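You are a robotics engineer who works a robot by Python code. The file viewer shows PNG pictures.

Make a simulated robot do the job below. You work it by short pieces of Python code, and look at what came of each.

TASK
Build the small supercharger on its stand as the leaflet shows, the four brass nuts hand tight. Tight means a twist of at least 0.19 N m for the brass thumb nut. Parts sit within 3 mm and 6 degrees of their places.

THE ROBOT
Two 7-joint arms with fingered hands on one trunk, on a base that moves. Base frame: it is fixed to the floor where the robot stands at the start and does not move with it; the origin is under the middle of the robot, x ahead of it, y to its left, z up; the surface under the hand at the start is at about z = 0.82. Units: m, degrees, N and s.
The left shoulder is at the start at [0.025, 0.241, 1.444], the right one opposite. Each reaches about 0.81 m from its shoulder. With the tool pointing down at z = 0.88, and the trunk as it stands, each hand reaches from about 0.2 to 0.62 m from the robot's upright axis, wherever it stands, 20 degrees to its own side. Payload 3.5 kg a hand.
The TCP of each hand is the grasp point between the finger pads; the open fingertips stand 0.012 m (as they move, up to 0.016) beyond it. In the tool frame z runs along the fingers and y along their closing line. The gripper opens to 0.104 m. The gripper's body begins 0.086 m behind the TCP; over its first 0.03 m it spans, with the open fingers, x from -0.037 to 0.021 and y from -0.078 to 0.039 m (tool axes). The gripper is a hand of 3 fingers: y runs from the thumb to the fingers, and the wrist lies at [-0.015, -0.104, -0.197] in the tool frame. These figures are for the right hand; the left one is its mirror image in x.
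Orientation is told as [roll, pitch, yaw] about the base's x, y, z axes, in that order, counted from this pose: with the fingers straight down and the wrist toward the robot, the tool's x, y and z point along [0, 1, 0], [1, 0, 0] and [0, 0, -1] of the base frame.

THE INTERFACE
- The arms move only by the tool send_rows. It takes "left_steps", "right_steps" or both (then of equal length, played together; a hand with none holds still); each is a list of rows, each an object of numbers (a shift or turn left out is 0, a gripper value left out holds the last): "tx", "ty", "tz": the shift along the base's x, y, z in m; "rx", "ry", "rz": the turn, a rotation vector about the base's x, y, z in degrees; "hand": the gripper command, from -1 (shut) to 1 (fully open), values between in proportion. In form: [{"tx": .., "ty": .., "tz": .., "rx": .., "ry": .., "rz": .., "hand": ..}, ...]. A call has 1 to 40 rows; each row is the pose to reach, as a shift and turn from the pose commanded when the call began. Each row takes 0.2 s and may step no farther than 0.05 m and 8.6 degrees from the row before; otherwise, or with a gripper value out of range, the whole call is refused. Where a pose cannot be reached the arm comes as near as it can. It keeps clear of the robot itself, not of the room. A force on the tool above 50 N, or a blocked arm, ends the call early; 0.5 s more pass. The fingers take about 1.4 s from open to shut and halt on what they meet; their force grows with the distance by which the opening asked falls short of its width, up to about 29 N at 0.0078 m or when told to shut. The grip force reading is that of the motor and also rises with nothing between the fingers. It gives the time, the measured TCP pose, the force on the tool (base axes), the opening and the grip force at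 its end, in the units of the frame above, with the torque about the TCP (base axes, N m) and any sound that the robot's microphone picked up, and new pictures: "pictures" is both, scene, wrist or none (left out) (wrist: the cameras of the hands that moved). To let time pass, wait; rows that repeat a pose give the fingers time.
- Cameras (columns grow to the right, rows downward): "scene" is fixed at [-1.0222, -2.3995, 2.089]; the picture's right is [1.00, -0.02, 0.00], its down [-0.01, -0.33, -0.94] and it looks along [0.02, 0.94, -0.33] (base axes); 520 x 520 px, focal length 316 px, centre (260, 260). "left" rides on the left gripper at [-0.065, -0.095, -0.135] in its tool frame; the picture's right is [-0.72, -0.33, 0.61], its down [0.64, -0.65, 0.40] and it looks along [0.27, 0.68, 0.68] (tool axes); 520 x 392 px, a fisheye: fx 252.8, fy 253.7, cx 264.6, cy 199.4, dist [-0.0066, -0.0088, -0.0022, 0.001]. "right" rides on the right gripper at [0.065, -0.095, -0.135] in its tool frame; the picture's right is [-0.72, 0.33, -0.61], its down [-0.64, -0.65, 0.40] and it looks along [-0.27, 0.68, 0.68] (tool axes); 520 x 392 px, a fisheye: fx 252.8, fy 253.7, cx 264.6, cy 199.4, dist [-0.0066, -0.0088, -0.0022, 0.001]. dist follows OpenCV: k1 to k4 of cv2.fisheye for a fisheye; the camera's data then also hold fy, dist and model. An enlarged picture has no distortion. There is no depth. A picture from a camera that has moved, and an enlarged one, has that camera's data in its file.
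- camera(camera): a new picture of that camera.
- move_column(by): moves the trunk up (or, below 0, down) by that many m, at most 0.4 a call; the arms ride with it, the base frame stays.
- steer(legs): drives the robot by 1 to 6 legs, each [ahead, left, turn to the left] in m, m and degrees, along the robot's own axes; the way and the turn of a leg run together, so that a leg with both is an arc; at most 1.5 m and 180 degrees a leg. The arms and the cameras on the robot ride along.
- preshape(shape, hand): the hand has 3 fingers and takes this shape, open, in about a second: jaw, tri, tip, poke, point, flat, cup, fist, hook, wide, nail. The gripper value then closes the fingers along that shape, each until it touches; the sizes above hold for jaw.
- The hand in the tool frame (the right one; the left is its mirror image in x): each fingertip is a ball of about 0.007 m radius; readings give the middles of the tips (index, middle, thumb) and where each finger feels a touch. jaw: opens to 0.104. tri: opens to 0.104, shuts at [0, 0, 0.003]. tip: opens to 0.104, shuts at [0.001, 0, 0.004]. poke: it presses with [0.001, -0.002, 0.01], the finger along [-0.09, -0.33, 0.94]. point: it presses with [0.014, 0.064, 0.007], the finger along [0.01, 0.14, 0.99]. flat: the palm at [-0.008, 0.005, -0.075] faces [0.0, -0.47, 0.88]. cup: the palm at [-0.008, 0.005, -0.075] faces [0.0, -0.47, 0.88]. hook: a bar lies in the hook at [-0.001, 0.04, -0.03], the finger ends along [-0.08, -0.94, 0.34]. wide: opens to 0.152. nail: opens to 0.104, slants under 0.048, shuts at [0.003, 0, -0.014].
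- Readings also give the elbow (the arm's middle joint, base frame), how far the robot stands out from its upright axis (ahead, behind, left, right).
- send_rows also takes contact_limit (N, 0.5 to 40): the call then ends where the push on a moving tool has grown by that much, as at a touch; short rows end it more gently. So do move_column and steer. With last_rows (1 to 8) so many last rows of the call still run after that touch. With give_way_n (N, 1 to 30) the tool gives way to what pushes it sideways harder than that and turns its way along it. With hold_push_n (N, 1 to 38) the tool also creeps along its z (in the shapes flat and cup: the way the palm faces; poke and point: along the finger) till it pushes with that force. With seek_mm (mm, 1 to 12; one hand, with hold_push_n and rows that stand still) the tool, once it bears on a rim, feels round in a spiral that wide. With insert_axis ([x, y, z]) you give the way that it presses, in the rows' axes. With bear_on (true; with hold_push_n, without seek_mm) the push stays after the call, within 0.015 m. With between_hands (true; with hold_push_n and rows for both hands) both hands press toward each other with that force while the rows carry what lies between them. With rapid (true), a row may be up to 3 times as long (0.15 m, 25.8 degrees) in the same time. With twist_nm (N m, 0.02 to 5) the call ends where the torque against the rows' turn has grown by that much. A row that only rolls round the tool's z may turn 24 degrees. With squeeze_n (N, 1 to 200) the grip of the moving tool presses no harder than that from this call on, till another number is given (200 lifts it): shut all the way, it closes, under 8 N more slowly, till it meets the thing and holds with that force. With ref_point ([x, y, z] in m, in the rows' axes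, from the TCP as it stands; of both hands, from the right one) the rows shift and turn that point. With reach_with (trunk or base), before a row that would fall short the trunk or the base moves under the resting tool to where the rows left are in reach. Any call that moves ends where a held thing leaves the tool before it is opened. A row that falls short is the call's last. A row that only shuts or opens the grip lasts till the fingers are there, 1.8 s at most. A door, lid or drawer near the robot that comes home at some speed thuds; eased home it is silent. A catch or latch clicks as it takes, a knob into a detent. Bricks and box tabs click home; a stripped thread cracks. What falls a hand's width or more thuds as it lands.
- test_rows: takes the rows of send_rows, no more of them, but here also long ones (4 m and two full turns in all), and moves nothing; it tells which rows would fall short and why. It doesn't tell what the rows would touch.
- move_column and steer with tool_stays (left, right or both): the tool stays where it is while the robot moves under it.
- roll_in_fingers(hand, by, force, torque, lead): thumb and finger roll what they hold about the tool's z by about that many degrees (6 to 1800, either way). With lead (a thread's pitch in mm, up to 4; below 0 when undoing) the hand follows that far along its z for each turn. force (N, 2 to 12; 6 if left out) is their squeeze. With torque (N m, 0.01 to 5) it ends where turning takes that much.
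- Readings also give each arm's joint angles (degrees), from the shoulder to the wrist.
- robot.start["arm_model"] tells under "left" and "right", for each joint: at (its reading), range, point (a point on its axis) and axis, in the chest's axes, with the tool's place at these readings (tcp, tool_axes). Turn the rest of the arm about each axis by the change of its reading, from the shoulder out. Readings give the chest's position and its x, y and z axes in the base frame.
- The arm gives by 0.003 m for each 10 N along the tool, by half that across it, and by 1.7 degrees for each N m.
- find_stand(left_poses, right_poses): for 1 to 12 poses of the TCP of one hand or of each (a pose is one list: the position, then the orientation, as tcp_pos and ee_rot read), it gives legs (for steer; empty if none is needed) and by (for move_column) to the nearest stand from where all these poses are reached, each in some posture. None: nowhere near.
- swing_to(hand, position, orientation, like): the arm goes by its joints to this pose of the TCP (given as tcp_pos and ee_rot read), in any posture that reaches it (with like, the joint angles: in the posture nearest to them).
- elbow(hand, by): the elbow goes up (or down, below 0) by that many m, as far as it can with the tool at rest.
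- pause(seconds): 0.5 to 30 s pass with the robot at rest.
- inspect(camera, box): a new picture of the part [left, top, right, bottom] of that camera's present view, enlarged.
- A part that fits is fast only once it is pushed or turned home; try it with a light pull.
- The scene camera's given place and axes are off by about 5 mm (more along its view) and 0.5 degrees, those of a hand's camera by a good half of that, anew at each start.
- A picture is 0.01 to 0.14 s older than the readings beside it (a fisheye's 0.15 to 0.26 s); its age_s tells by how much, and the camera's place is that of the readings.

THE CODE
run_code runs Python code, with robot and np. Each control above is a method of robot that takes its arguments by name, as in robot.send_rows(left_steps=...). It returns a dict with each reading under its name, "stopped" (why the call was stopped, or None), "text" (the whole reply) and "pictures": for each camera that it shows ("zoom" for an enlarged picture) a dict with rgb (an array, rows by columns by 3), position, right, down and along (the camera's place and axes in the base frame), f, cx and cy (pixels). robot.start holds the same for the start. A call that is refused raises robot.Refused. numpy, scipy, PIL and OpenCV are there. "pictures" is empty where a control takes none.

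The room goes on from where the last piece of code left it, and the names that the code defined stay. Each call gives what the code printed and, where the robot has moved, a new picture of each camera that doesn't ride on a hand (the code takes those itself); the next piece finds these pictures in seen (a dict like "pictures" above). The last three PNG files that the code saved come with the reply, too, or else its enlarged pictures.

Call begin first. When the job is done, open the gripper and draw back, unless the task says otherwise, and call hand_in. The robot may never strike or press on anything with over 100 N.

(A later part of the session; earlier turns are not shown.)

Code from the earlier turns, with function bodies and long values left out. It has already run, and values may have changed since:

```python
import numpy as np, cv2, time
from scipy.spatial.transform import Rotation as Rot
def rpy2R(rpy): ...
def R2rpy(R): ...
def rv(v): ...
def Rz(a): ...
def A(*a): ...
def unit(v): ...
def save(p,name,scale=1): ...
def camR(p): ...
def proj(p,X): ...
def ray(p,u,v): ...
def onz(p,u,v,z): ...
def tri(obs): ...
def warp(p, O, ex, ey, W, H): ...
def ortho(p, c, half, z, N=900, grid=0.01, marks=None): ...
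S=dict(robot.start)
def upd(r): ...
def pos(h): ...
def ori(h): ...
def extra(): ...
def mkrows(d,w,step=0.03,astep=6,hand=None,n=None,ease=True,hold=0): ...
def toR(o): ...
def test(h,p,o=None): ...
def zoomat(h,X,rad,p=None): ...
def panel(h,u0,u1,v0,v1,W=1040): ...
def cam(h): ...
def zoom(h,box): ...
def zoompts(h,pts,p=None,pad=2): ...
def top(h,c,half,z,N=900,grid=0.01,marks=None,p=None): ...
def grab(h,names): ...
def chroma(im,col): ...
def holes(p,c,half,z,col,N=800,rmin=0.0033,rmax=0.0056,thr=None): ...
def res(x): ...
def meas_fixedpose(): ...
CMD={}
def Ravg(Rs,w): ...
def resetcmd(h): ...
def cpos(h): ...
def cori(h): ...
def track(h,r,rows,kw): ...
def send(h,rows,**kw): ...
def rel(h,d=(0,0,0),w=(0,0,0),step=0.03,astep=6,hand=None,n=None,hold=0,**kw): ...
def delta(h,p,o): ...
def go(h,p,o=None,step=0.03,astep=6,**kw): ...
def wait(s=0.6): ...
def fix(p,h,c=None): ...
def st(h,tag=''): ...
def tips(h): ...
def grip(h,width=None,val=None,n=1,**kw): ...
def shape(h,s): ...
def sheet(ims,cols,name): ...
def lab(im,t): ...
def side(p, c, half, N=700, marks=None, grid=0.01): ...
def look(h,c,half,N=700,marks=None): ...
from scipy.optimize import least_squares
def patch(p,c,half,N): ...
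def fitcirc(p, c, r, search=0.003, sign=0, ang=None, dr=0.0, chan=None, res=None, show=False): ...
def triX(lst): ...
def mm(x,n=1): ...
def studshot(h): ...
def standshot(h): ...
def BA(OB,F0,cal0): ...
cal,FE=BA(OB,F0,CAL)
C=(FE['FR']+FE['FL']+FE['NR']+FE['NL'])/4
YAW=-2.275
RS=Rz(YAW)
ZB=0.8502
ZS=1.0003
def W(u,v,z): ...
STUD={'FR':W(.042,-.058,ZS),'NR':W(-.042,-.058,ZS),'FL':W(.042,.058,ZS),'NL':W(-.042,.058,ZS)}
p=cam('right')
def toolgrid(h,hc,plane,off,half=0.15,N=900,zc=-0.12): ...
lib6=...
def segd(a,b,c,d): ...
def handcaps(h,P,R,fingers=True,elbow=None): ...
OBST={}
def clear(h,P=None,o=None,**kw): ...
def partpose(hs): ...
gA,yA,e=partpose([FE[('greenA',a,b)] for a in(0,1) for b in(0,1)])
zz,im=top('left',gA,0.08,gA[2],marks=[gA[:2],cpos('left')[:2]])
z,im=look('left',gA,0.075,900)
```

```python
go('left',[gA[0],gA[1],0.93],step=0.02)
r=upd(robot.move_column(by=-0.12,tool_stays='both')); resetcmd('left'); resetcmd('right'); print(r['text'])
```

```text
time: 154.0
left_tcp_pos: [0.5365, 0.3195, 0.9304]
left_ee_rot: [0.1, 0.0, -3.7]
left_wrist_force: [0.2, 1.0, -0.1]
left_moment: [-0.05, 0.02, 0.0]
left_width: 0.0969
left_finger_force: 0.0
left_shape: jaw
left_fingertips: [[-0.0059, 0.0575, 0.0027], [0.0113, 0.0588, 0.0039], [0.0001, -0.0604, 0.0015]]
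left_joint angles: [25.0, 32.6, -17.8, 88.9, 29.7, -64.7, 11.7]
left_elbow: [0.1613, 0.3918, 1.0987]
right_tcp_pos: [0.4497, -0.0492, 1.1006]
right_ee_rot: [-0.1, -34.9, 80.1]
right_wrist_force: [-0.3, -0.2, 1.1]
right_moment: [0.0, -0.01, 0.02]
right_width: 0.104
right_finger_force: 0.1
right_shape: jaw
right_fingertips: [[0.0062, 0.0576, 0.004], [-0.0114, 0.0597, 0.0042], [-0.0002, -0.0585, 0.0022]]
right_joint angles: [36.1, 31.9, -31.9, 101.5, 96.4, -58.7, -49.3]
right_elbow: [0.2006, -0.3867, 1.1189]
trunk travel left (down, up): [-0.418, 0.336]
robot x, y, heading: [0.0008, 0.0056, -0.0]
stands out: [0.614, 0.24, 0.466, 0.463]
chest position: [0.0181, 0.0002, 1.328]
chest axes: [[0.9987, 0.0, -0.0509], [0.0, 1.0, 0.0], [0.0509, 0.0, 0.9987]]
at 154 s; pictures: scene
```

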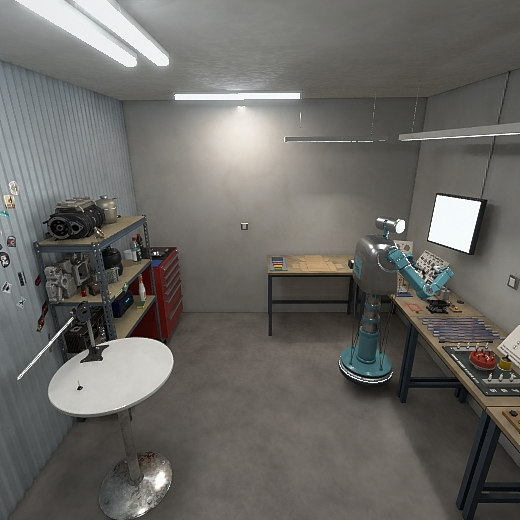

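```python
go('left',[gA[0],gA[1],0.865],step=0.015); print(clear('left'),S['left_elbow'])
go('left',[gA[0],gA[1],0.835],step=0.005,contact_limit=4); wait(); st('left'); tips('left'); print(clear('left'),S['left_elbow'])
z,im=look('right',gA,0.08,900); save(im,'a.png')
zz,im=top('left',gA,0.08,gA[2],marks=[gA[:2]]+[list((cpos('left')+cori('left')@np.array(t))[:2])+[0.007] for t in S['left_fingertips']]); save(im,'b.png')
print(mm(holes(zz,gA,0.085,gA[2],'green')))
z,im=look('right',[0.38,0.3,1.0],0.13,700); save(im,'c.png')
```

```text
[(33, 'cam', 'FL'), (37, 'fore', 'FL'), (38, 'wrist', 'FL')] [0.156, 0.3789, 1.0837]
 left t=160.2 p [540.5, 319.3, 833.5] cmd [538.9, 319.5, 834.4] rpy [0.1, 0.0, -3.7] F [0.6, 0.9, 0.4] M [-0.01, -0.05, -0.01] w 0.0969 gf 0.2 
   tips [[-5.9, 57.5, 2.7], [11.3, 58.8, 3.9], [0.1, -60.4, 1.5]]
[(17, 'fore', 'FL'), (20, 'wrist', 'FL'), (30, 'fore', 'NL')] [0.1624, 0.3669, 1.0792]
[[500.2, 379.9, 3.7], [492.3, 264.7, 3.8]]
at 163 s; pictures: scene, a.png, b.png, c.png
```

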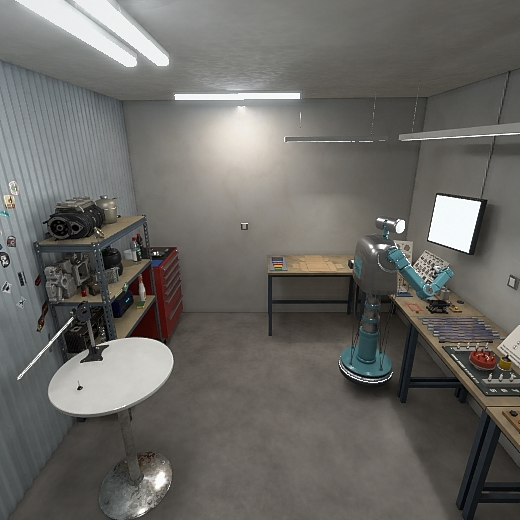

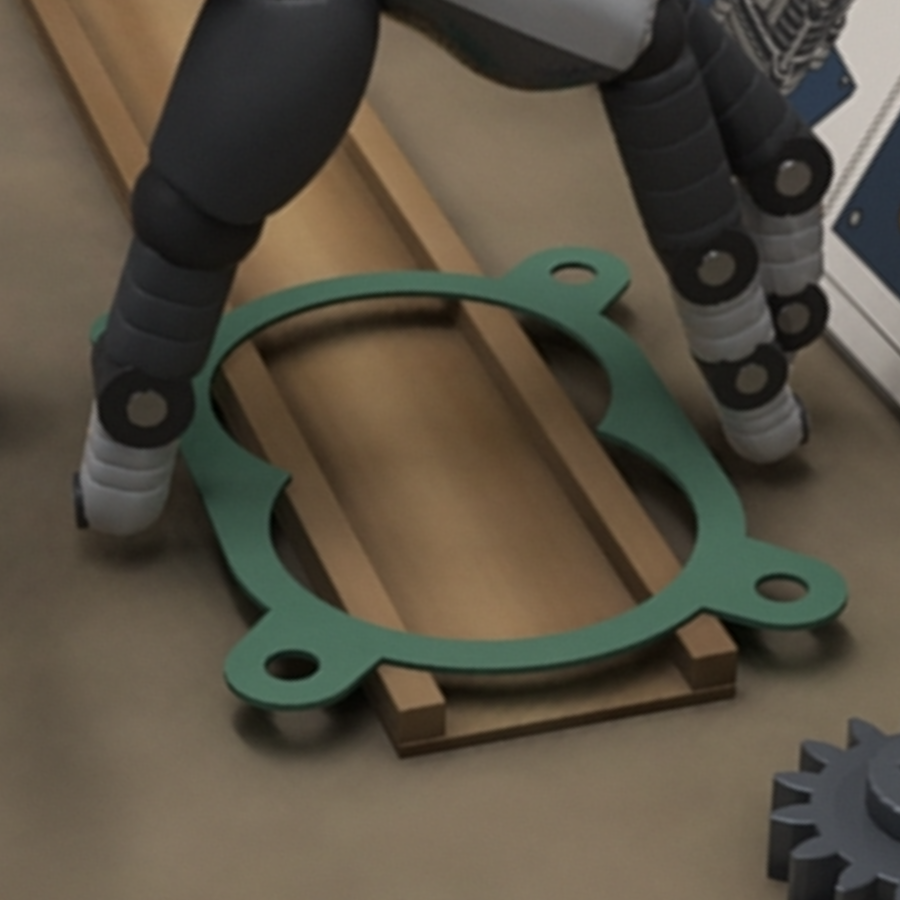

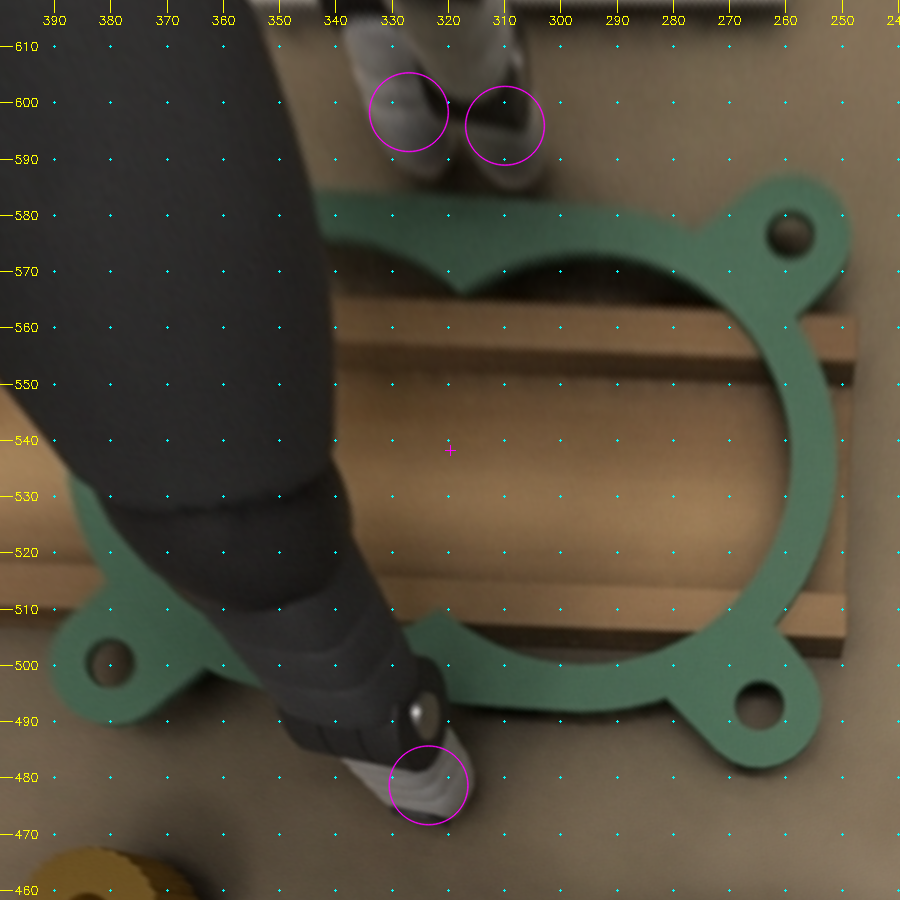

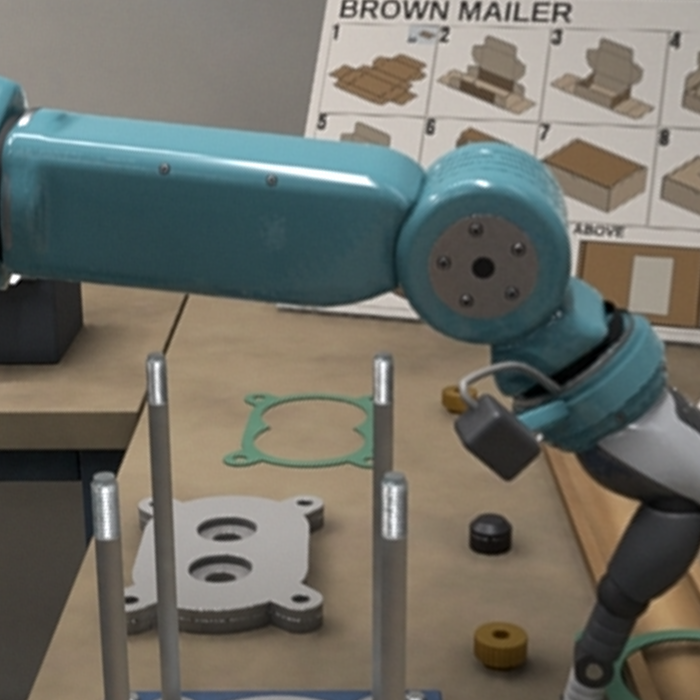

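```python
grip('left',val=-1,squeeze_n=6); wait(); st('left'); tips('left'); extra()
z,im=look('right',gA,0.08,700); ims=[im]
rel('left',[0,0,0.02],step=0.005); wait(); st('left'); tips('left'); extra()
z,im=look('right',gA+A(0,0,0.02),0.08,700); ims.append(im); sheet(ims,2,'a.png')
zz,im=top('left',gA,0.08,gA[2]+0.02,marks=[gA[:2]]); save(im,'b.png')
print(mm(holes(zz,gA,0.085,gA[2]+0.02,'green')))
```

```text
left t=166.9 p [540.5, 319.3, 833.5] cmd [538.9, 319.5, 834.4] rpy [0.1, 0.0, -3.7] F [0.1, -1.4, 0.2] M [0.01, -0.02, -0.01] w 0.0861 gf 6.4 
   tips [[-6.6, 52.2, 5.3], [10.6, 50.5, 4.2], [0.3, -49.0, 2.8]]
   > left_touch: [[-0.0063, 0.0466, 0.0033], [0.0112, 0.0449, 0.0034], [0.0009, -0.0437, 0.0019]]
 left t=168.7 p [538.3, 318.5, 854.8] cmd [538.7, 319.2, 854.5] rpy [0.1, 0.0, -3.7] F [0.2, 0.7, -0.4] M [0.01, -0.01, 0.01] w 0.0851 gf 6.0 
   tips [[-6.6, 52.2, 5.3], [10.6, 50.5, 4.2], [0.3, -49.0, 2.8]]
   > left_touch: [[-0.0063, 0.0449, 0.0025], [0.0116, 0.0454, 0.0035], [0.0005, -0.0437, 0.0019]]
[[577.1, 258.8, 4.1], [502.3, 381.1, 4.5], [494.9, 263.1, 3.8]]
at 169 s; pictures: scene, a.png, b.png
```

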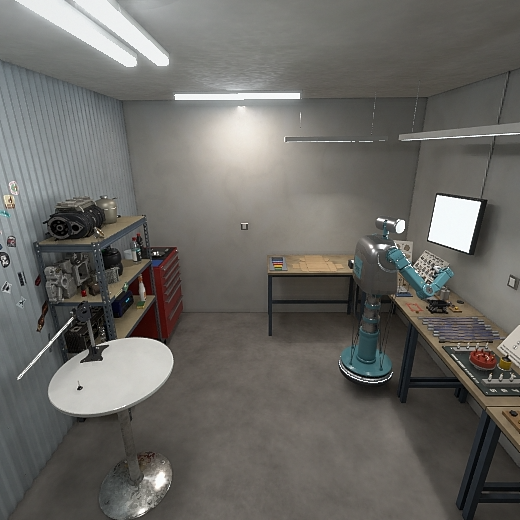

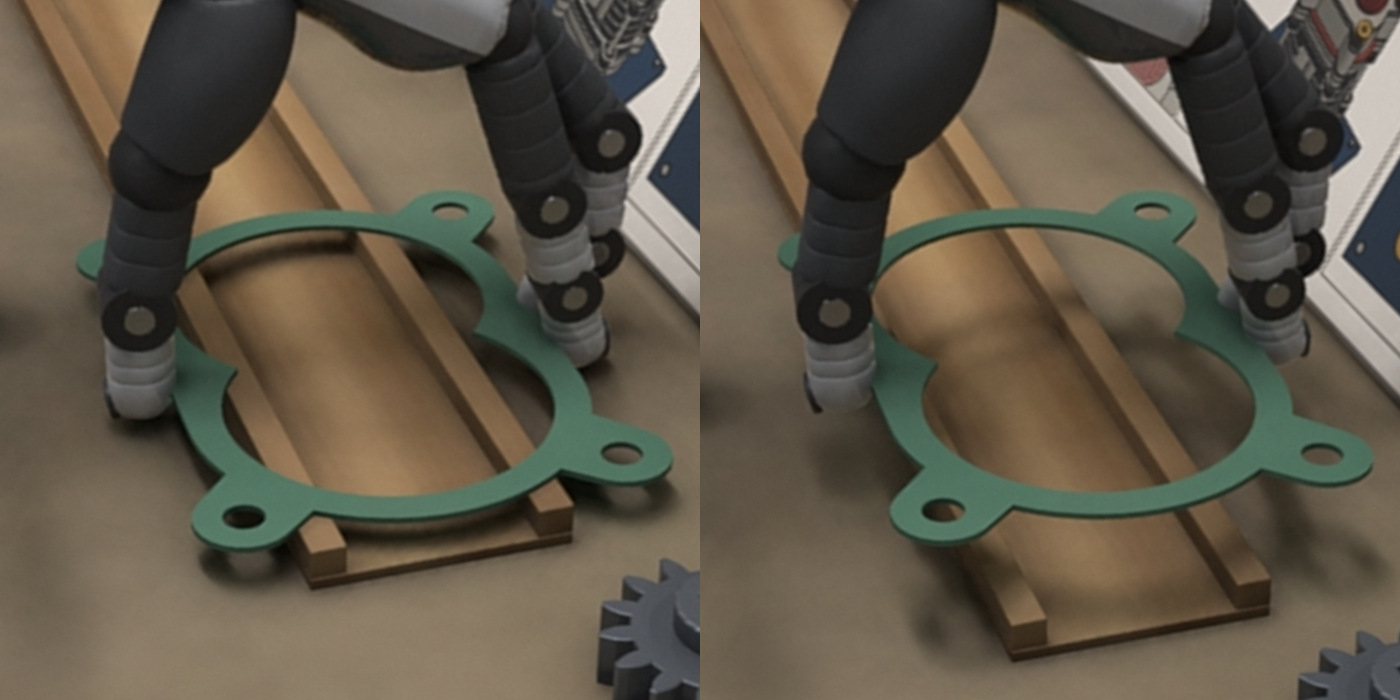

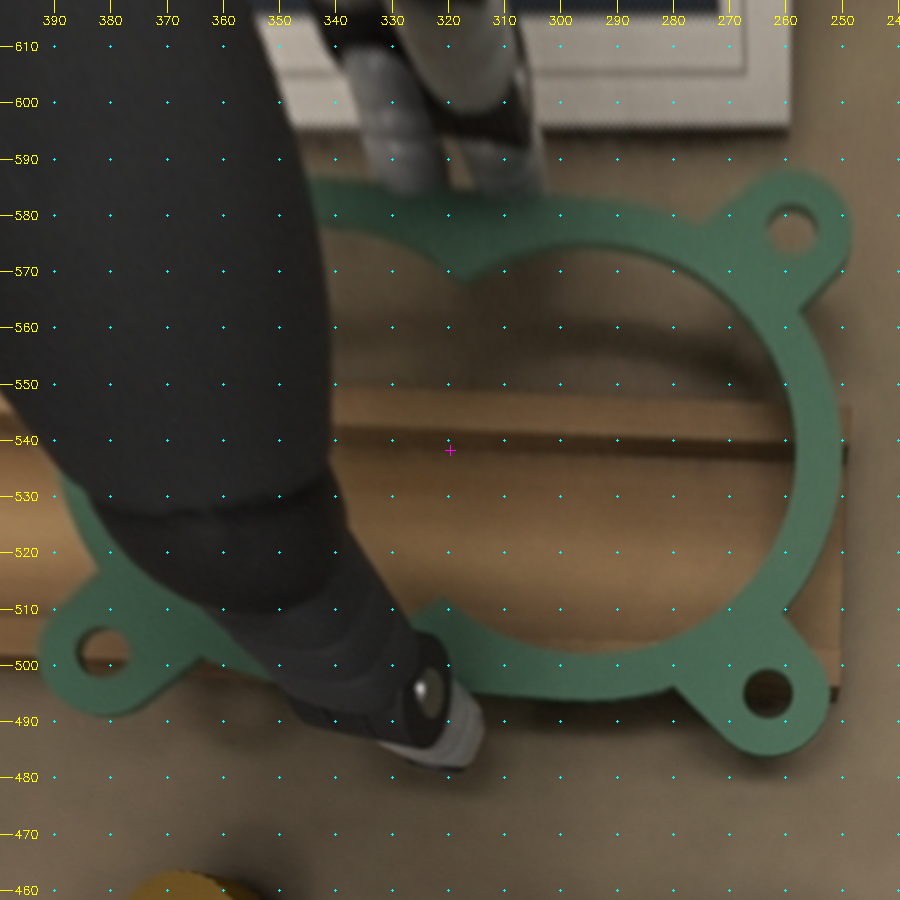

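```python
lib7=r'''
HM={'FR':A(.042,-.058,0),'NR':A(-.042,-.058,0),'FL':A(.042,.058,0),'NL':A(-.042,.058,0)}
def ch_green(im):
    f=im.astype(np.float32)+4; return np.clip((f[...,1]-f[...,0])/f.sum(-1),-0.01,0.08)*1000
def ch_red(im):
    f=im.astype(np.float32)+4; return np.clip((f[...,0]-f[...,1])/f.sum(-1),0.08,0.28)*400
def inview(p,X,m=18):
    uv=proj(p,X); return m<uv[0]<520-m and m<uv[1]<392-m and np.hypot(uv[0]-264,uv[1]-199)<255
def shot(h,items,p=None,size=200):
    # items: (name, X, r, search, sign, dr, chan) ; returns list of dicts
    p=p or cam(h); out=[]
    for it in items:
        name,X,r,search,sign,dr,chan=it[:7]; ang=it[7] if len(it)>7 else None
        if not inview(p,X): continue
        z=zoomat(h,X,max(0.016,r+search+0.006),p)
        Y,rr,sc,vis=fitcirc(z,X,r,search,sign,ang,dr,chan)
        out.append(dict(name=name,h=h,p=z,Y=Y,r=rr,sc=sc,uv=proj(z,Y),vis=lab(cv2.resize(vis,(size,size),interpolation=cv2.INTER_AREA),'%s:%s %.1f'%(h[0],name,sc)),t=S['time']))
    return out
def studitems(search=0.0025): return [('s'+k,X,0.003,search,0,0,None) for k,X in STUD.items()]
def show(obs,name='a.png',cols=8): sheet([o['vis'] for o in obs],min(cols,len(obs)),name)
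def solve(obs,world,model,P0,R0_,skip=(),sp=0.004,sa=3.0,sz=None,quiet=False,sv=0.0007):
    # joint fit of view errors and the part pose
    obs=[o for o in obs if o['h'][0]+':'+o['name'] not in skip and (o['name'] in world or o['name'] in model)]
    vk=list(dict.fromkeys((o['h'],o['t']) for o in obs)); ds=[ray(o['p'],*o['uv']) for o in obs]
    sa=np.ones(3)*sa; spv=A(sp,sp,sz or sp)
    def f(x):
        P=P0+x[:3]; R=Rot.from_rotvec(x[3:6]).as_matrix()@R0_; out=[]
        for o,d in zip(obs,ds):
            i=vk.index((o['h'],o['t'])); v=x[6+6*i:12+6*i]; Rv=Rot.from_rotvec(v[3:]).as_matrix(); T=o['p']['T'][0]
            X=world[o['name']] if o['name'] in world else P+R@model[o['name']]
            w=X-(T+v[:3]+Rv@(o['p']['position']-T)); dd=Rv@d
            out+=list((w-dd*(w@dd))/(0.0001+0.0004*np.linalg.norm(w)+o.get('sig',0)))
        v=x[6:].reshape(-1,6)
        return np.concatenate([out,x[:3]/spv,x[3:6]/np.radians(sa),v[:,:3].ravel()/sv,v[:,3:].ravel()/np.radians(0.1)])
    s=least_squares(f,np.zeros(6+6*len(vk)),x_scale=0.001,loss='soft_l1',f_scale=2.5)
    P=P0+s.x[:3]; R=Rot.from_rotvec(s.x[3:6]).as_matrix()@R0_
    e=np.linalg.norm(s.fun[:3*len(obs)].reshape(-1,3),axis=1); sd=np.sqrt(np.diag(np.linalg.inv(s.jac.T@s.jac)))
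    if not quiet:
        print('  res',{o['h'][0]+':'+o['name']:round(float(a),1) for o,a in zip(obs,e)})
        print('  view err',[(k[0],mm(s.x[6+6*i:9+6*i])) for i,k in enumerate(vk)])
        print('  part',mm(P,2),'rot',np.round(Rot.from_matrix(R).as_euler('xyz',degrees=True),2),'sd',mm(sd[:3],2),np.round(np.degrees(sd[3:6]),2))
    return P,R
def movepart(h,P,R,Pt,Rt,step=0.01,astep=3,**kw):
    dR=Rt@R.T; t=cpos(h); d=Pt+dR@(t-P)-t
    return rel(h,d,Rot.from_matrix(dR).as_rotvec(degrees=True),step,astep,**kw)
def SW(): return {'s'+k:X for k,X in STUD.items()}
def HMod(): return {'h'+k:X for k,X in HM.items()}
def holeitems(P,R,chan,r=0.0042,search=0.004,dr=0.0004,sign=1): return [('h'+k,P+R@X,r,search,sign,dr,chan) for k,X in HM.items()]
'''
open('lib7.py','w').write(lib7); exec(lib7)
go('left',[gA[0],gA[1],1.04],step=0.02); go('left',W(-0.002,0,1.025),[0,0,YAW],step=0.02)
go('right',[0.42,-0.02,1.08],[0,-10,65]); wait(1); st('left')
P=cpos('left')+A(0.002,0,-0.003); R=RS.copy()
ob=shot('left',studitems()+holeitems(P,R,ch_green))+shot('right',studitems()+holeitems(P,R,ch_green)); show(ob)
z,im=look('right',W(0,0,1.0),0.09,900); save(im,'b.png')
```

```text
(cmd reset left, off by [7.9 2.1 0.8])
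!! go left err [-0.0079 -0.0021 -0.0008] [-0.1 -0.3  0.4] None
   > left_touch: [[-0.006, 0.0459, 0.0032], [0.0117, 0.046, 0.0037], [0.0001, -0.0427, 0.0017]]
   > left hand out of reach, approached as far as the arm can: row 11 (row 11: joint 4 at its end (1 is at the shoulder); short by 0.007 m and 0.0 degrees)
   > left joints allow a turn about the tool's z of: [250.0, 0.0]
 left t=176.1 p [354.9, 242.3, 1025.8] cmd [354.8, 242.1, 1025.8] rpy [0.1, 0.3, -2.7] F [-0.3, 0.6, -0.2] M [-0.02, 0.01, 0.01] w 0.0851 gf 5.9
at 176 s; pictures: scene, a.png, b.png
```

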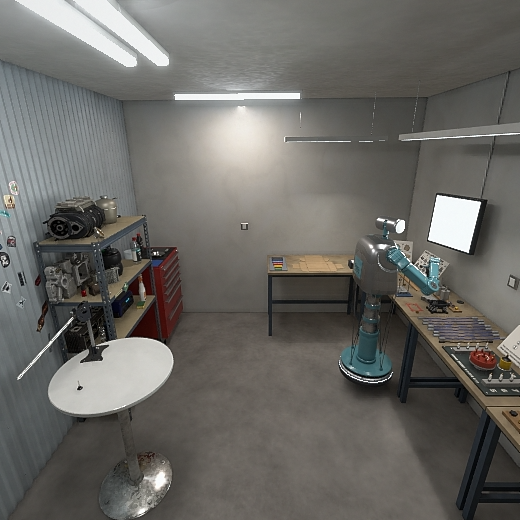

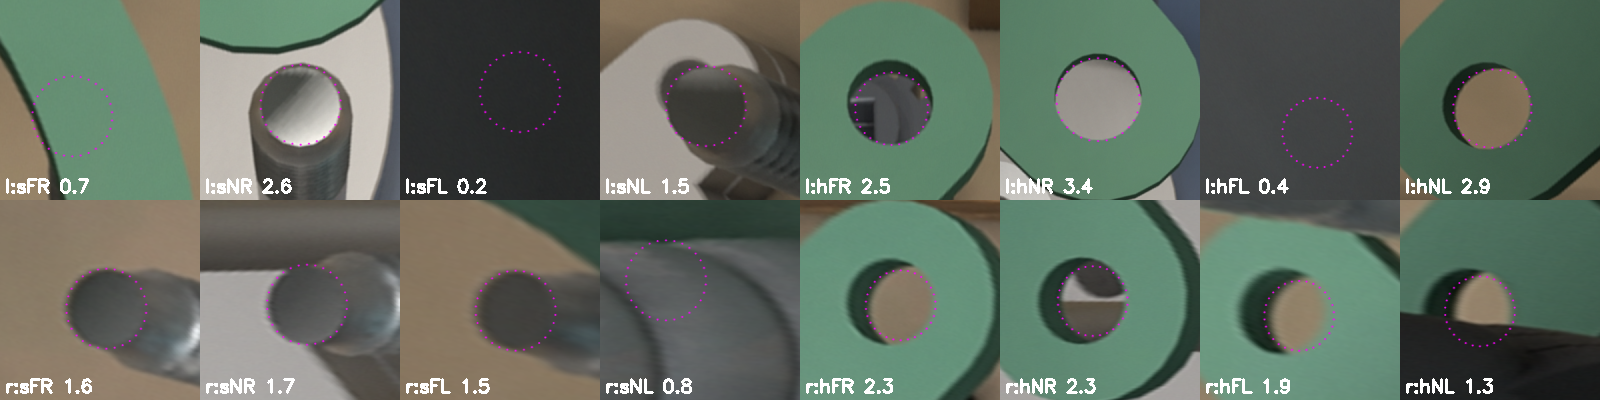

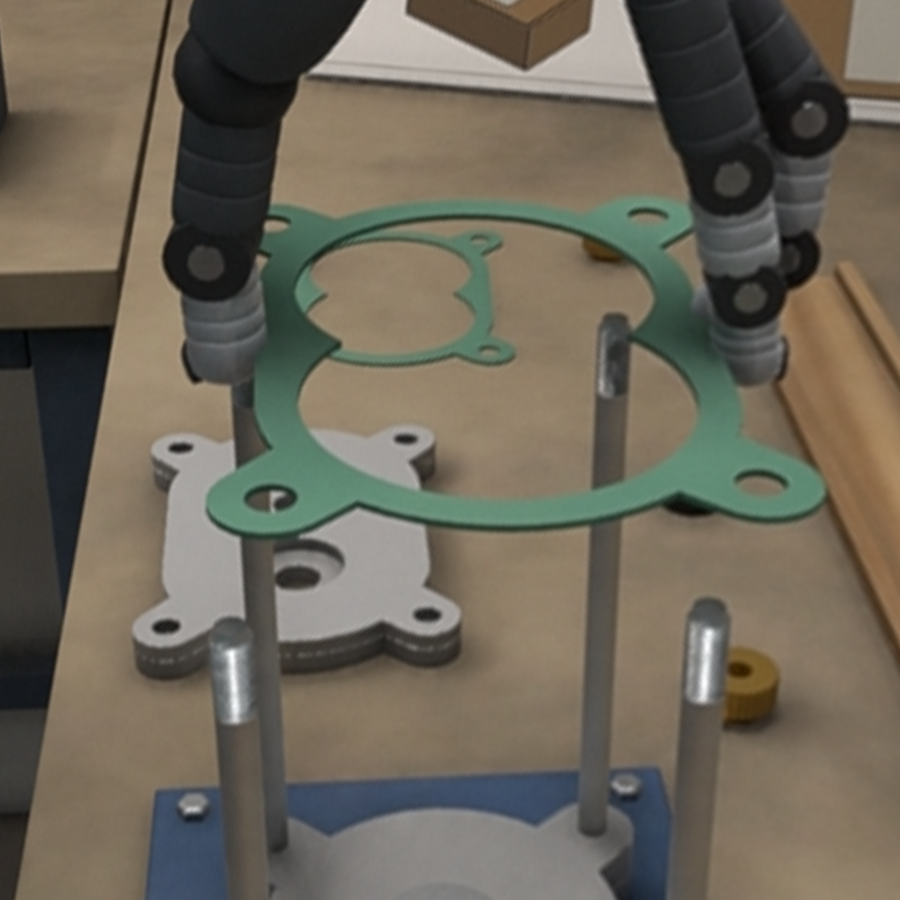

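```python
lib8=r'''
def ch_face(im):
    f=cv2.GaussianBlur(im.astype(np.float32),(0,0),1.0); N=im.shape[0]; j,i=np.mgrid[:N,:N]; rr=np.hypot(i-N/2,j-N/2)/(N/2)
    face=np.median(f[(rr>0.6)&(rr<0.85)],0)
    d=np.linalg.norm(f-face,axis=-1)/(np.linalg.norm(face)+20)*200
    return -np.clip(d,8,50)*3
def holeitems(P,R,chan=ch_face,r=0.0045,search=0.003,dr=0.0001,sign=1): return [('h'+k,P+R@X,r,search,sign,dr,chan) for k,X in HM.items()]
def column(by,stay='both'):
    old={h:dict(CMD[h]) for h in CMD}
    r=upd(robot.move_column(by=by,tool_stays=stay) if stay else robot.move_column(by=by)); resetcmd('left'); resetcmd('right')
    if r['stopped']: print('column stopped',r['stopped'])
    extra(); print('chest',S['chest position'])
'''
open('lib8.py','w').write(lib8); exec(lib8)
column(0.10)
go('left',W(-0.002,0,1.020),[0,0,YAW],step=0.005); wait(1); st('left'); print(S['left_joint angles'])
P=cpos('left')+A(0.002,0,-0.002); R=RS.copy()
ob=shot('left',studitems()+holeitems(P,R))+shot('right',studitems()+holeitems(P,R)); show(ob)
```

```text
> left_touch: [[-0.0063, 0.0452, 0.0027], [0.0114, 0.0458, 0.0045], [0.0006, -0.0433, 0.0024]]
chest [0.0071, 0.0008, 1.4254]
 left t=180.1 p [347.8, 240.4, 1020.9] cmd [347.3, 240.2, 1020.4] rpy [-0.4, -0.2, -2.2] F [0.1, 0.6, -0.6] M [-0.03, 0.04, 0.05] w 0.0851 gf 6.0 
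[-8.7, 36.4, -18.5, 129.6, 10.5, -72.6, 34.9]
at 180 s; pictures: scene, a.png
```

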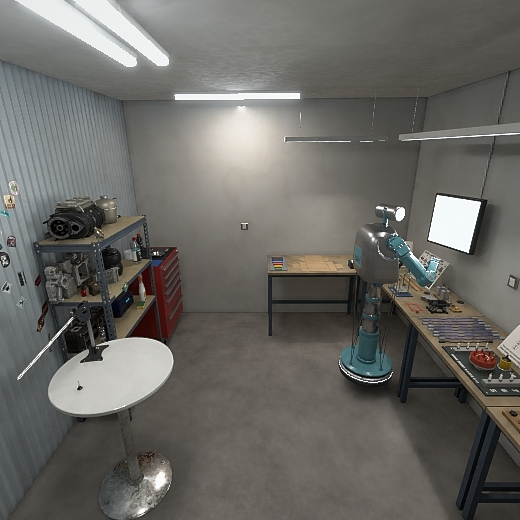

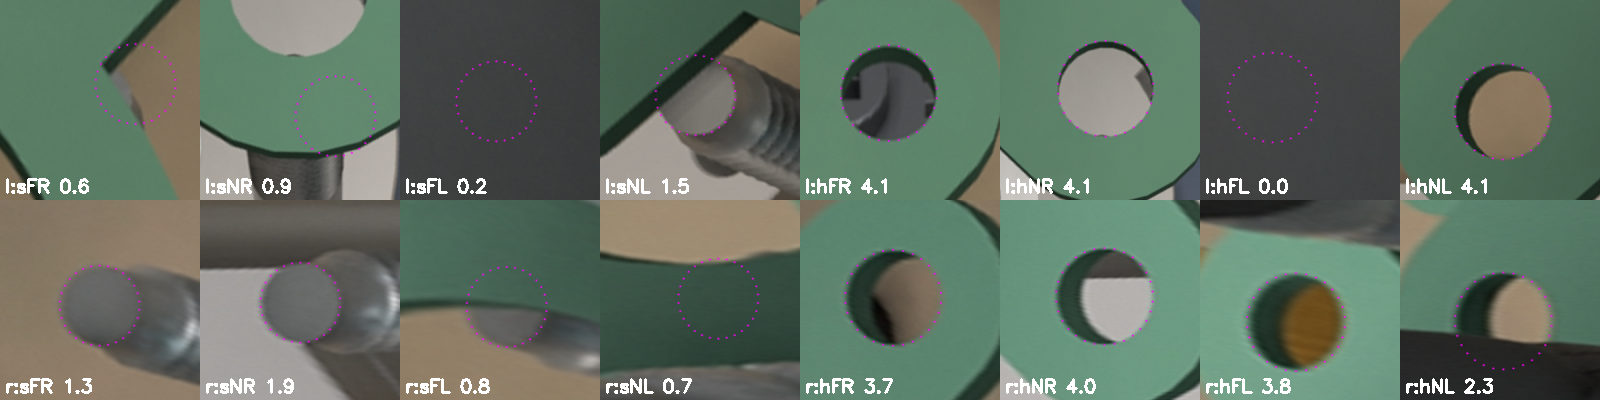

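```python
BORE={'bI':W(0,0.024,ZB),'bD':W(0,-0.024,ZB)}
def boreitems(): return [(k,X,0.00757,0.003,1,0,None) for k,X in BORE.items()]
ob2=ob+shot('left',boreitems())+shot('right',boreitems())
WORLD=dict(SW(),**BORE)
P,R=solve(ob2,WORLD,HMod(),P,R,skip=['l:sFR','l:sNR','l:sFL','l:sNL','l:hFL','r:sNL','r:sFL'])
show(ob2[16:])
movepart('left',P,R,W(0,0,1.006),RS,step=0.004); wait(1); st('left')
P=W(0,0,1.006); R=RS.copy()
ob=shot('left',studitems()+holeitems(P,R)+boreitems())+shot('right',studitems()+holeitems(P,R)+boreitems()); show(ob,'b.png',10)
```

```text
res {'l:hFR': 0.2, 'l:hNR': 0.2, 'l:hNL': 0.3, 'r:sFR': 0.1, 'r:sNR': 0.5, 'r:hFR': 0.4, 'r:hNR': 0.1, 'r:hFL': 0.2, 'r:hNL': 0.1, 'l:bI': 0.2, 'l:bD': 0.3, 'r:bI': 0.2, 'r:bD': 0.2}
  view err [('left', [-0.4, -0.4, 0.2]), ('right', [0.2, -0.3, 0.1])]
  part [348.83, 240.08, 1018.53] rot [-0.02  0.31 -1.16] sd [0.19, 0.31, 0.29] [0.14 0.18 0.11]
 left t=182.1 p [346.4, 240.3, 1008.2] cmd [347.1, 240.1, 1007.9] rpy [-0.2, -0.7, -3.2] F [0.0, 0.5, 0.2] M [0.01, -0.03, -0.01] w 0.0851 gf 6.3
at 182 s; pictures: scene, a.png, b.png
```

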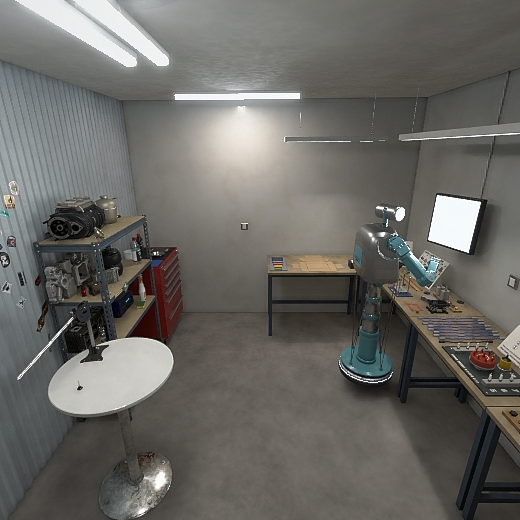

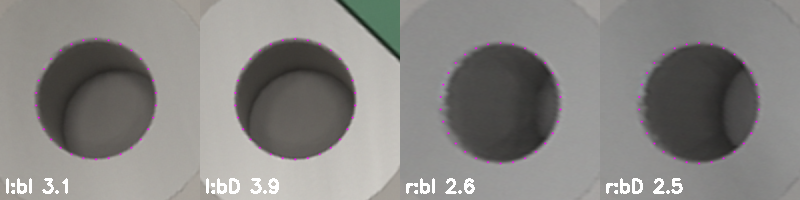

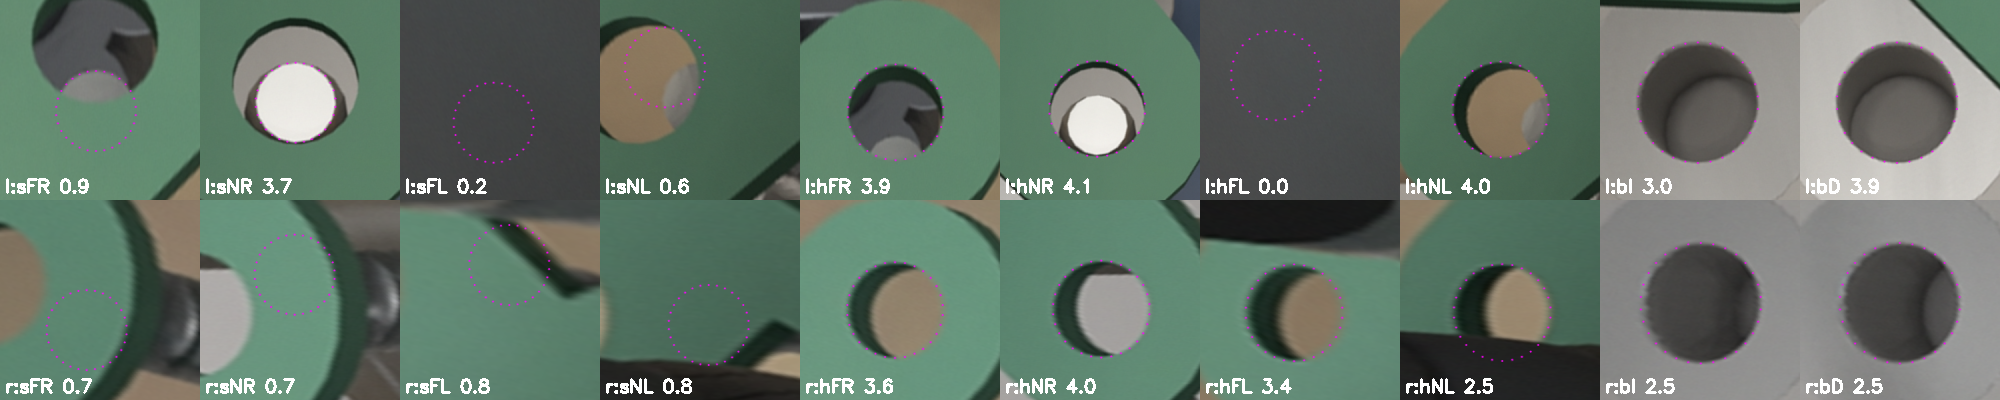

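```python
P,R=solve(ob,WORLD,HMod(),P,R,skip=['l:sFL','l:sNL','l:hFL','r:sNL','r:sFL','r:sFR','r:sNR'])
movepart('left',P,R,W(0,0,1.003),RS,step=0.002)
rel('left',[0,0,-0.015],step=0.002,contact_limit=3); wait(); st('left'); extra()
z,im=look('right',W(0,0,0.99),0.09,900); save(im,'b.png')
P=W(0,0,0.988); R=RS.copy()
ob=shot('left',holeitems(P,R))+shot('right',holeitems(P,R)); show(ob,'a.png',8)
```

```text
res {'l:sFR': 0.5, 'l:sNR': 0.4, 'l:hFR': 0.2, 'l:hNR': 0.1, 'l:hNL': 0.2, 'l:bI': 0.1, 'l:bD': 0.1, 'r:hFR': 0.3, 'r:hNR': 0.3, 'r:hFL': 0.2, 'r:hNL': 0.2, 'r:bI': 0.1, 'r:bD': 0.1}
  view err [('left', [-0.0, -0.3, 0.6]), ('right', [0.2, -0.3, 0.1])]
  part [348.26, 239.95, 1006.12] rot [ 0.05 -0.12 -2.17] sd [0.19, 0.16, 0.27] [0.15 0.18 0.1 ]
 left t=185.4 p [348.4, 241.0, 991.2] cmd [347.9, 240.3, 990.2] rpy [-0.3, -0.7, -3.2] F [-0.2, -0.2, -0.4] M [0.02, 0.01, 0.02] w 0.0867 gf 5.8 
   > left_touch: [[-0.0056, 0.0465, 0.0029], [0.0111, 0.0466, 0.0037], [0.0005, -0.0433, 0.0026]]
at 185 s; pictures: scene, b.png, a.png
```

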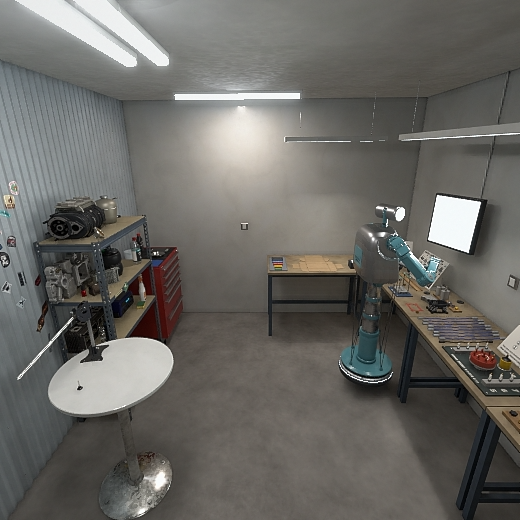

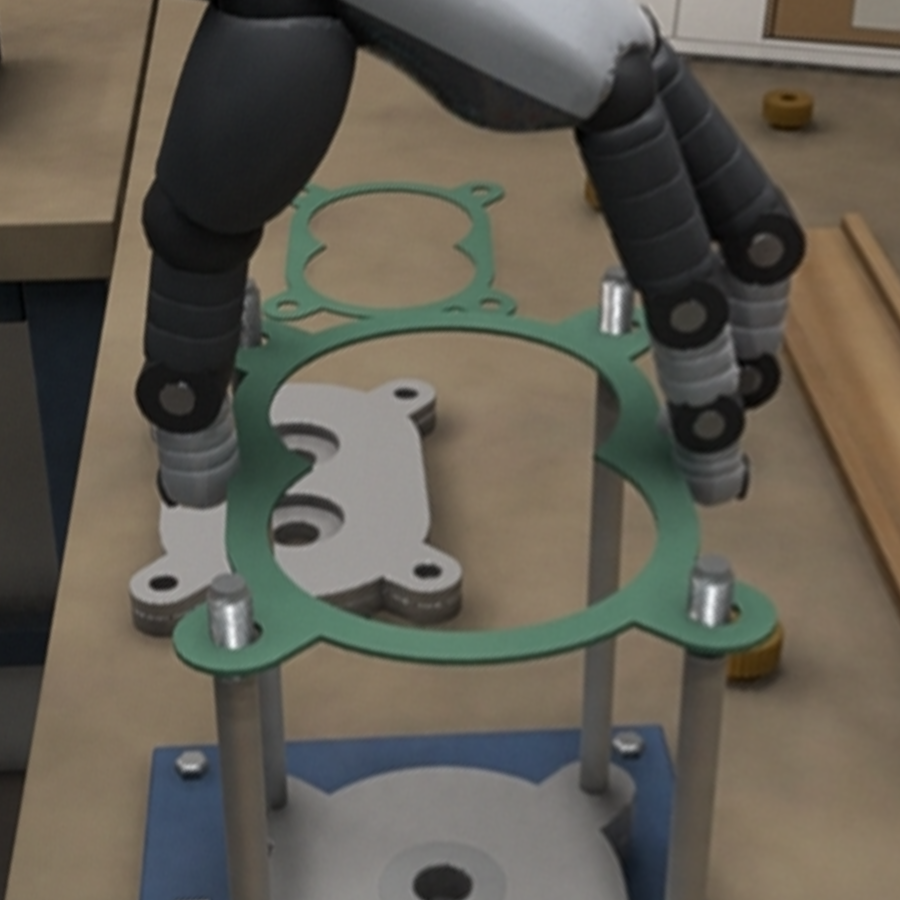

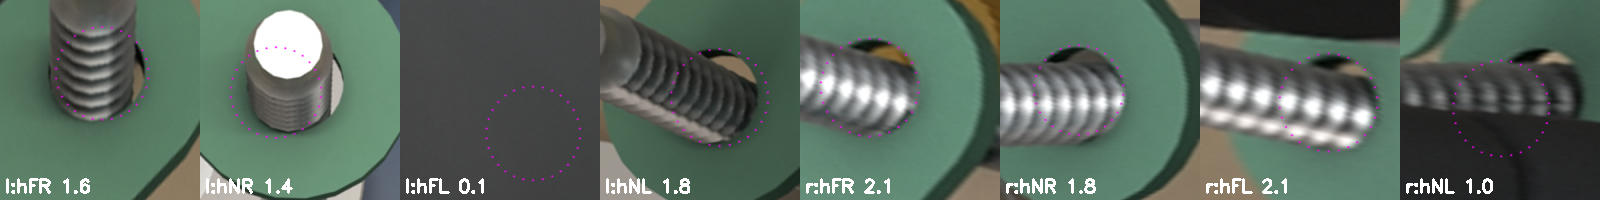

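```python
print(clear('left',cpos('left')-A(0,0,0.137)))
print(test('left',cpos('left')-A(0,0,0.137)))
rel('left',[-0.0005,0.0002,-0.04],step=0.004,contact_limit=3); st('left'); extra()
ims=[]
for k in range(2):
    if S['stopped']: break
    rel('left',[0,0,-0.04],step=0.004,contact_limit=3); st('left'); print(clear('left'),S['left_elbow'])
wait(); z,im=look('right',W(0,0,0.93),0.12,900); save(im,'b.png')
```

```text
[(6, 'flange', 'NL'), (15, 'palm', 'NL'), (22, 'palm', 'FL')]
every row is in reach
left fingertips at the last pose, as now bent (base frame): [[0.4, 0.233, 0.849], [0.4, 0.249, 0.85], [0.299, 0.242, 0.85]]
 left t=186.7 p [347.7, 241.3, 984.0] cmd [347.7, 241.3, 984.0] rpy [-0.3, -0.7, -3.2] F [0.0, 0.6, 0.4] M [-0.04, 0.01, 0.0] w 0.0866 gf 5.8 STOP:stopped in row 4 (left hand): the force on the tool changed by as much as was asked; the commanded pose now lies on the row's line, as far along as the tool got
   > left_touch: [[-0.0049, 0.0461, -0.0002], [0.0099, 0.0455, 0.001], [-0.001, -0.0426, 0.0]]
   > left joints allow a turn about the tool's z of: [240.0, -70.0]
   > stopped in row 4 (left hand): the force on the tool changed by as much as was asked; the commanded pose now lies on the row's line, as far along as the tool got
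at 187 s; pictures: scene, b.png
```

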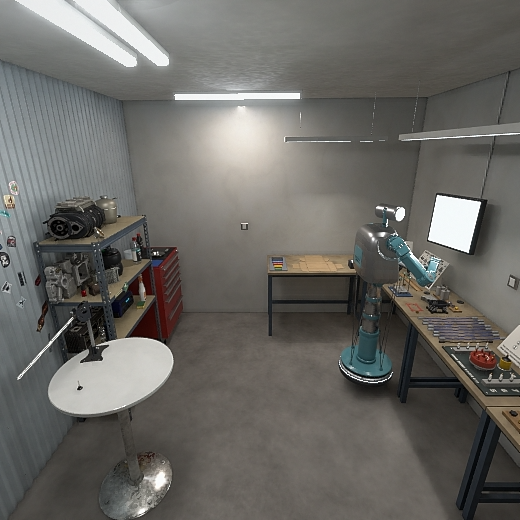

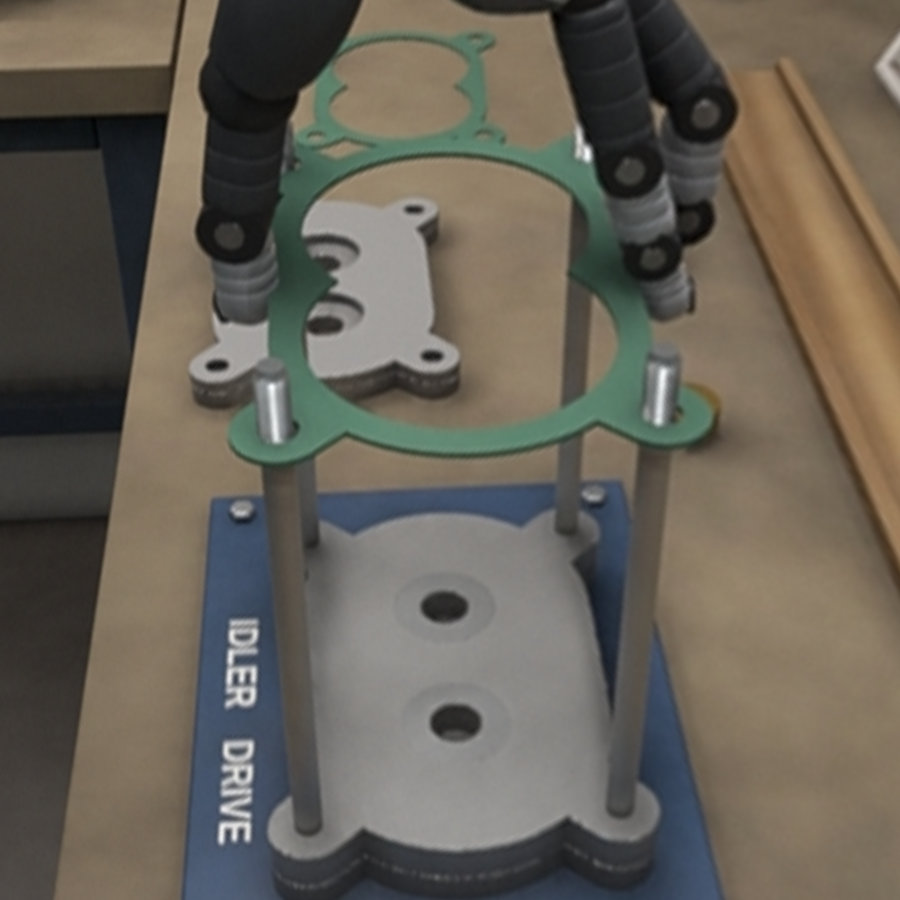

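```python
P=W(0,0,0.985); R=RS.copy()
ob=shot('left',holeitems(P,R,search=0.004)+studitems(),size=300)+shot('right',holeitems(P,R,search=0.004)+studitems(),size=300); show([o for o in ob if o['name'][0]=='h'],'a.png',4)
ims=[look('right',STUD[k]-A(0,0,0.012),0.016,400)[1] for k in ('NR','FR','NL','FL')]+[look('left',STUD[k]-A(0,0,0.012),0.016,400)[1] for k in ('NR','FR','NL')]
sheet(ims,4,'b.png')
```

```text
at 187 s; pictures: a.png, b.png
```

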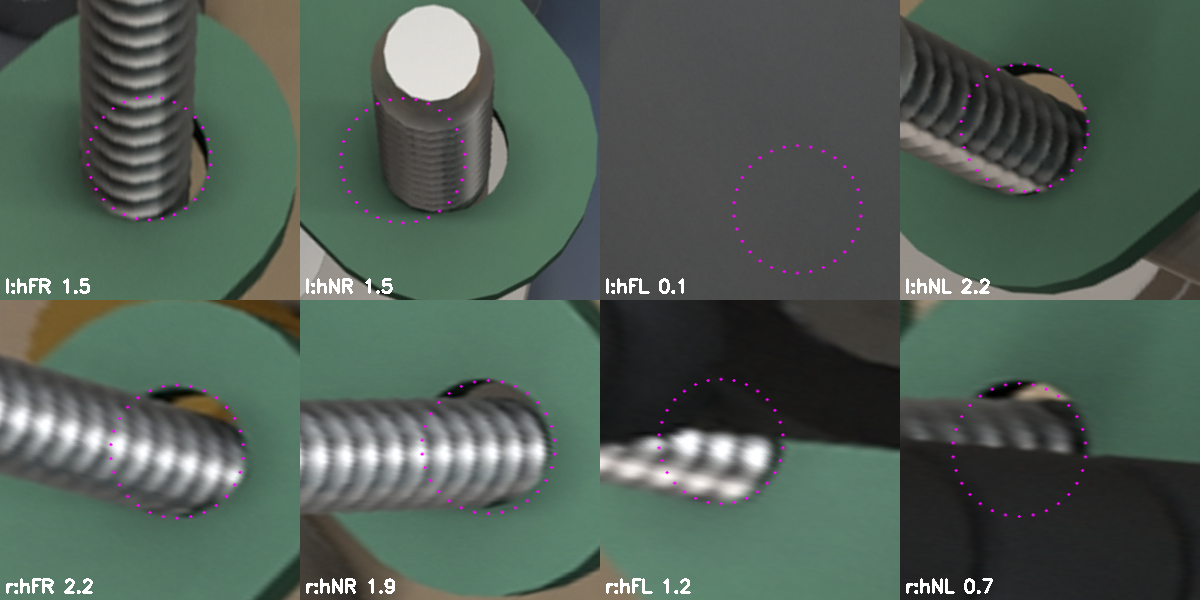

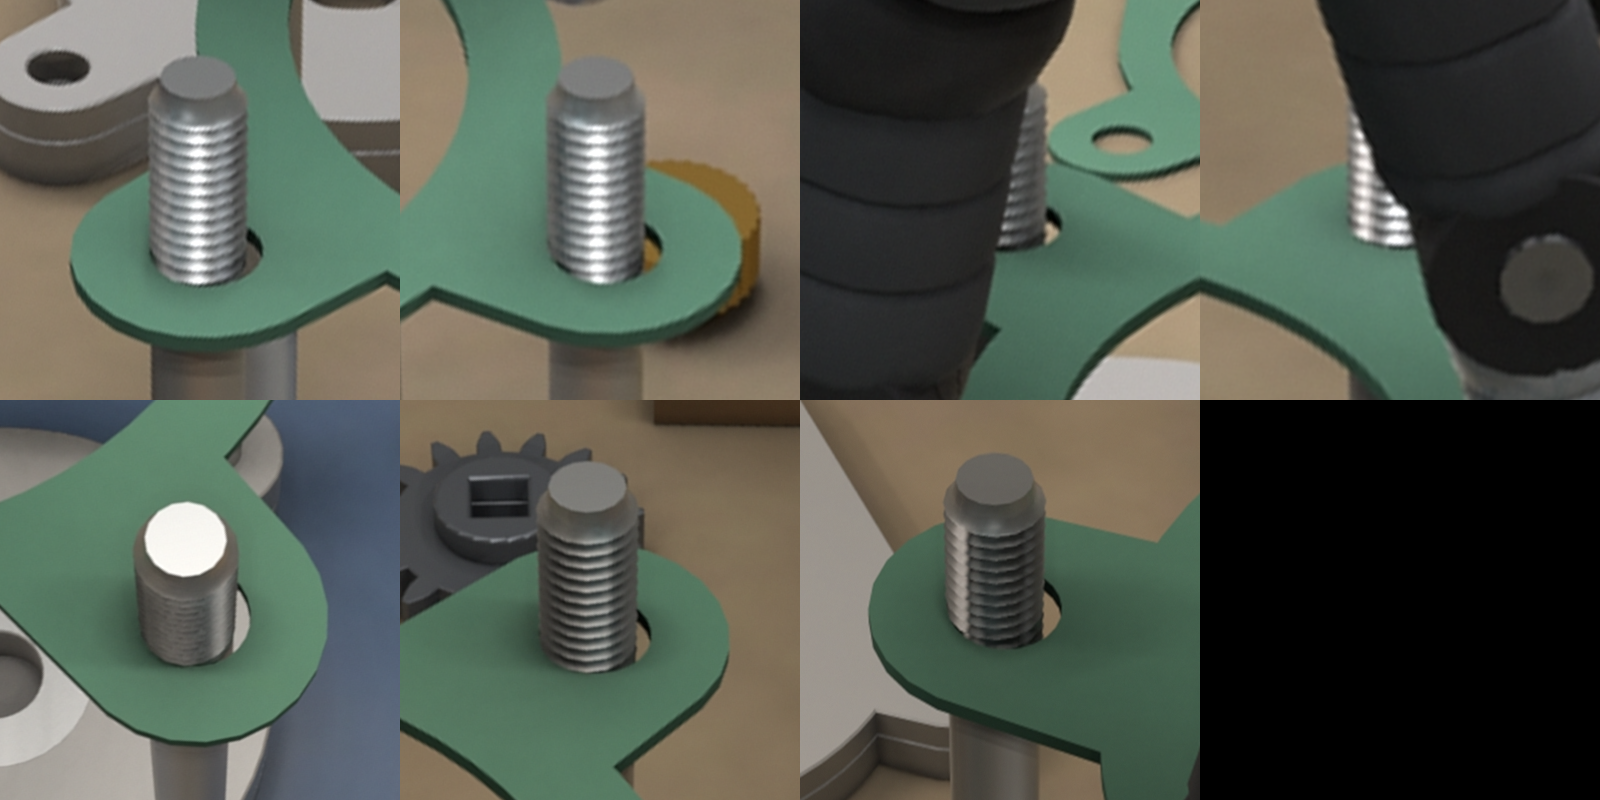

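```python
rel('left',[-0.0010,0.0006,0.001],hold=2); wait(); st('left'); extra()
def ears(z,half=0.012,N=300):
    return [look('right',W(*HM[k][:2],z),half,N)[1] for k in ('NR','FR')]+[look('left',W(*HM[k][:2],z),half,N)[1] for k in ('NR','FR','NL')]
ims=ears(0.985)
rel('left',[0,0,-0.008],step=0.001,contact_limit=2.5); wait(); st('left'); extra()
ims+=ears(cpos('left')[2]); sheet(ims,5,'a.png')
```

```text
left t=188.5 p [347.5, 241.2, 985.7] cmd [346.7, 241.9, 985.0] rpy [-0.3, -0.7, -3.2] F [-0.2, -0.2, 0.4] M [-0.01, -0.02, 0.02] w 0.0885 gf 5.8 
   > left_touch: [[-0.0066, 0.0461, 0.001], [0.0116, 0.046, -0.0004], [-0.0002, -0.0435, 0.0001]]
 left t=191.1 p [347.0, 241.6, 979.4] cmd [346.7, 241.9, 977.0] rpy [-0.3, -0.7, -3.2] F [0.2, -0.4, 0.3] M [0.01, 0.03, 0.0] w 0.0885 gf 6.0 
   > left_touch: [[-0.0055, 0.0458, 0.0012], [0.0107, 0.0457, 0.0009], [0.0003, -0.0438, -0.0001]]
at 191 s; pictures: scene, a.png
```

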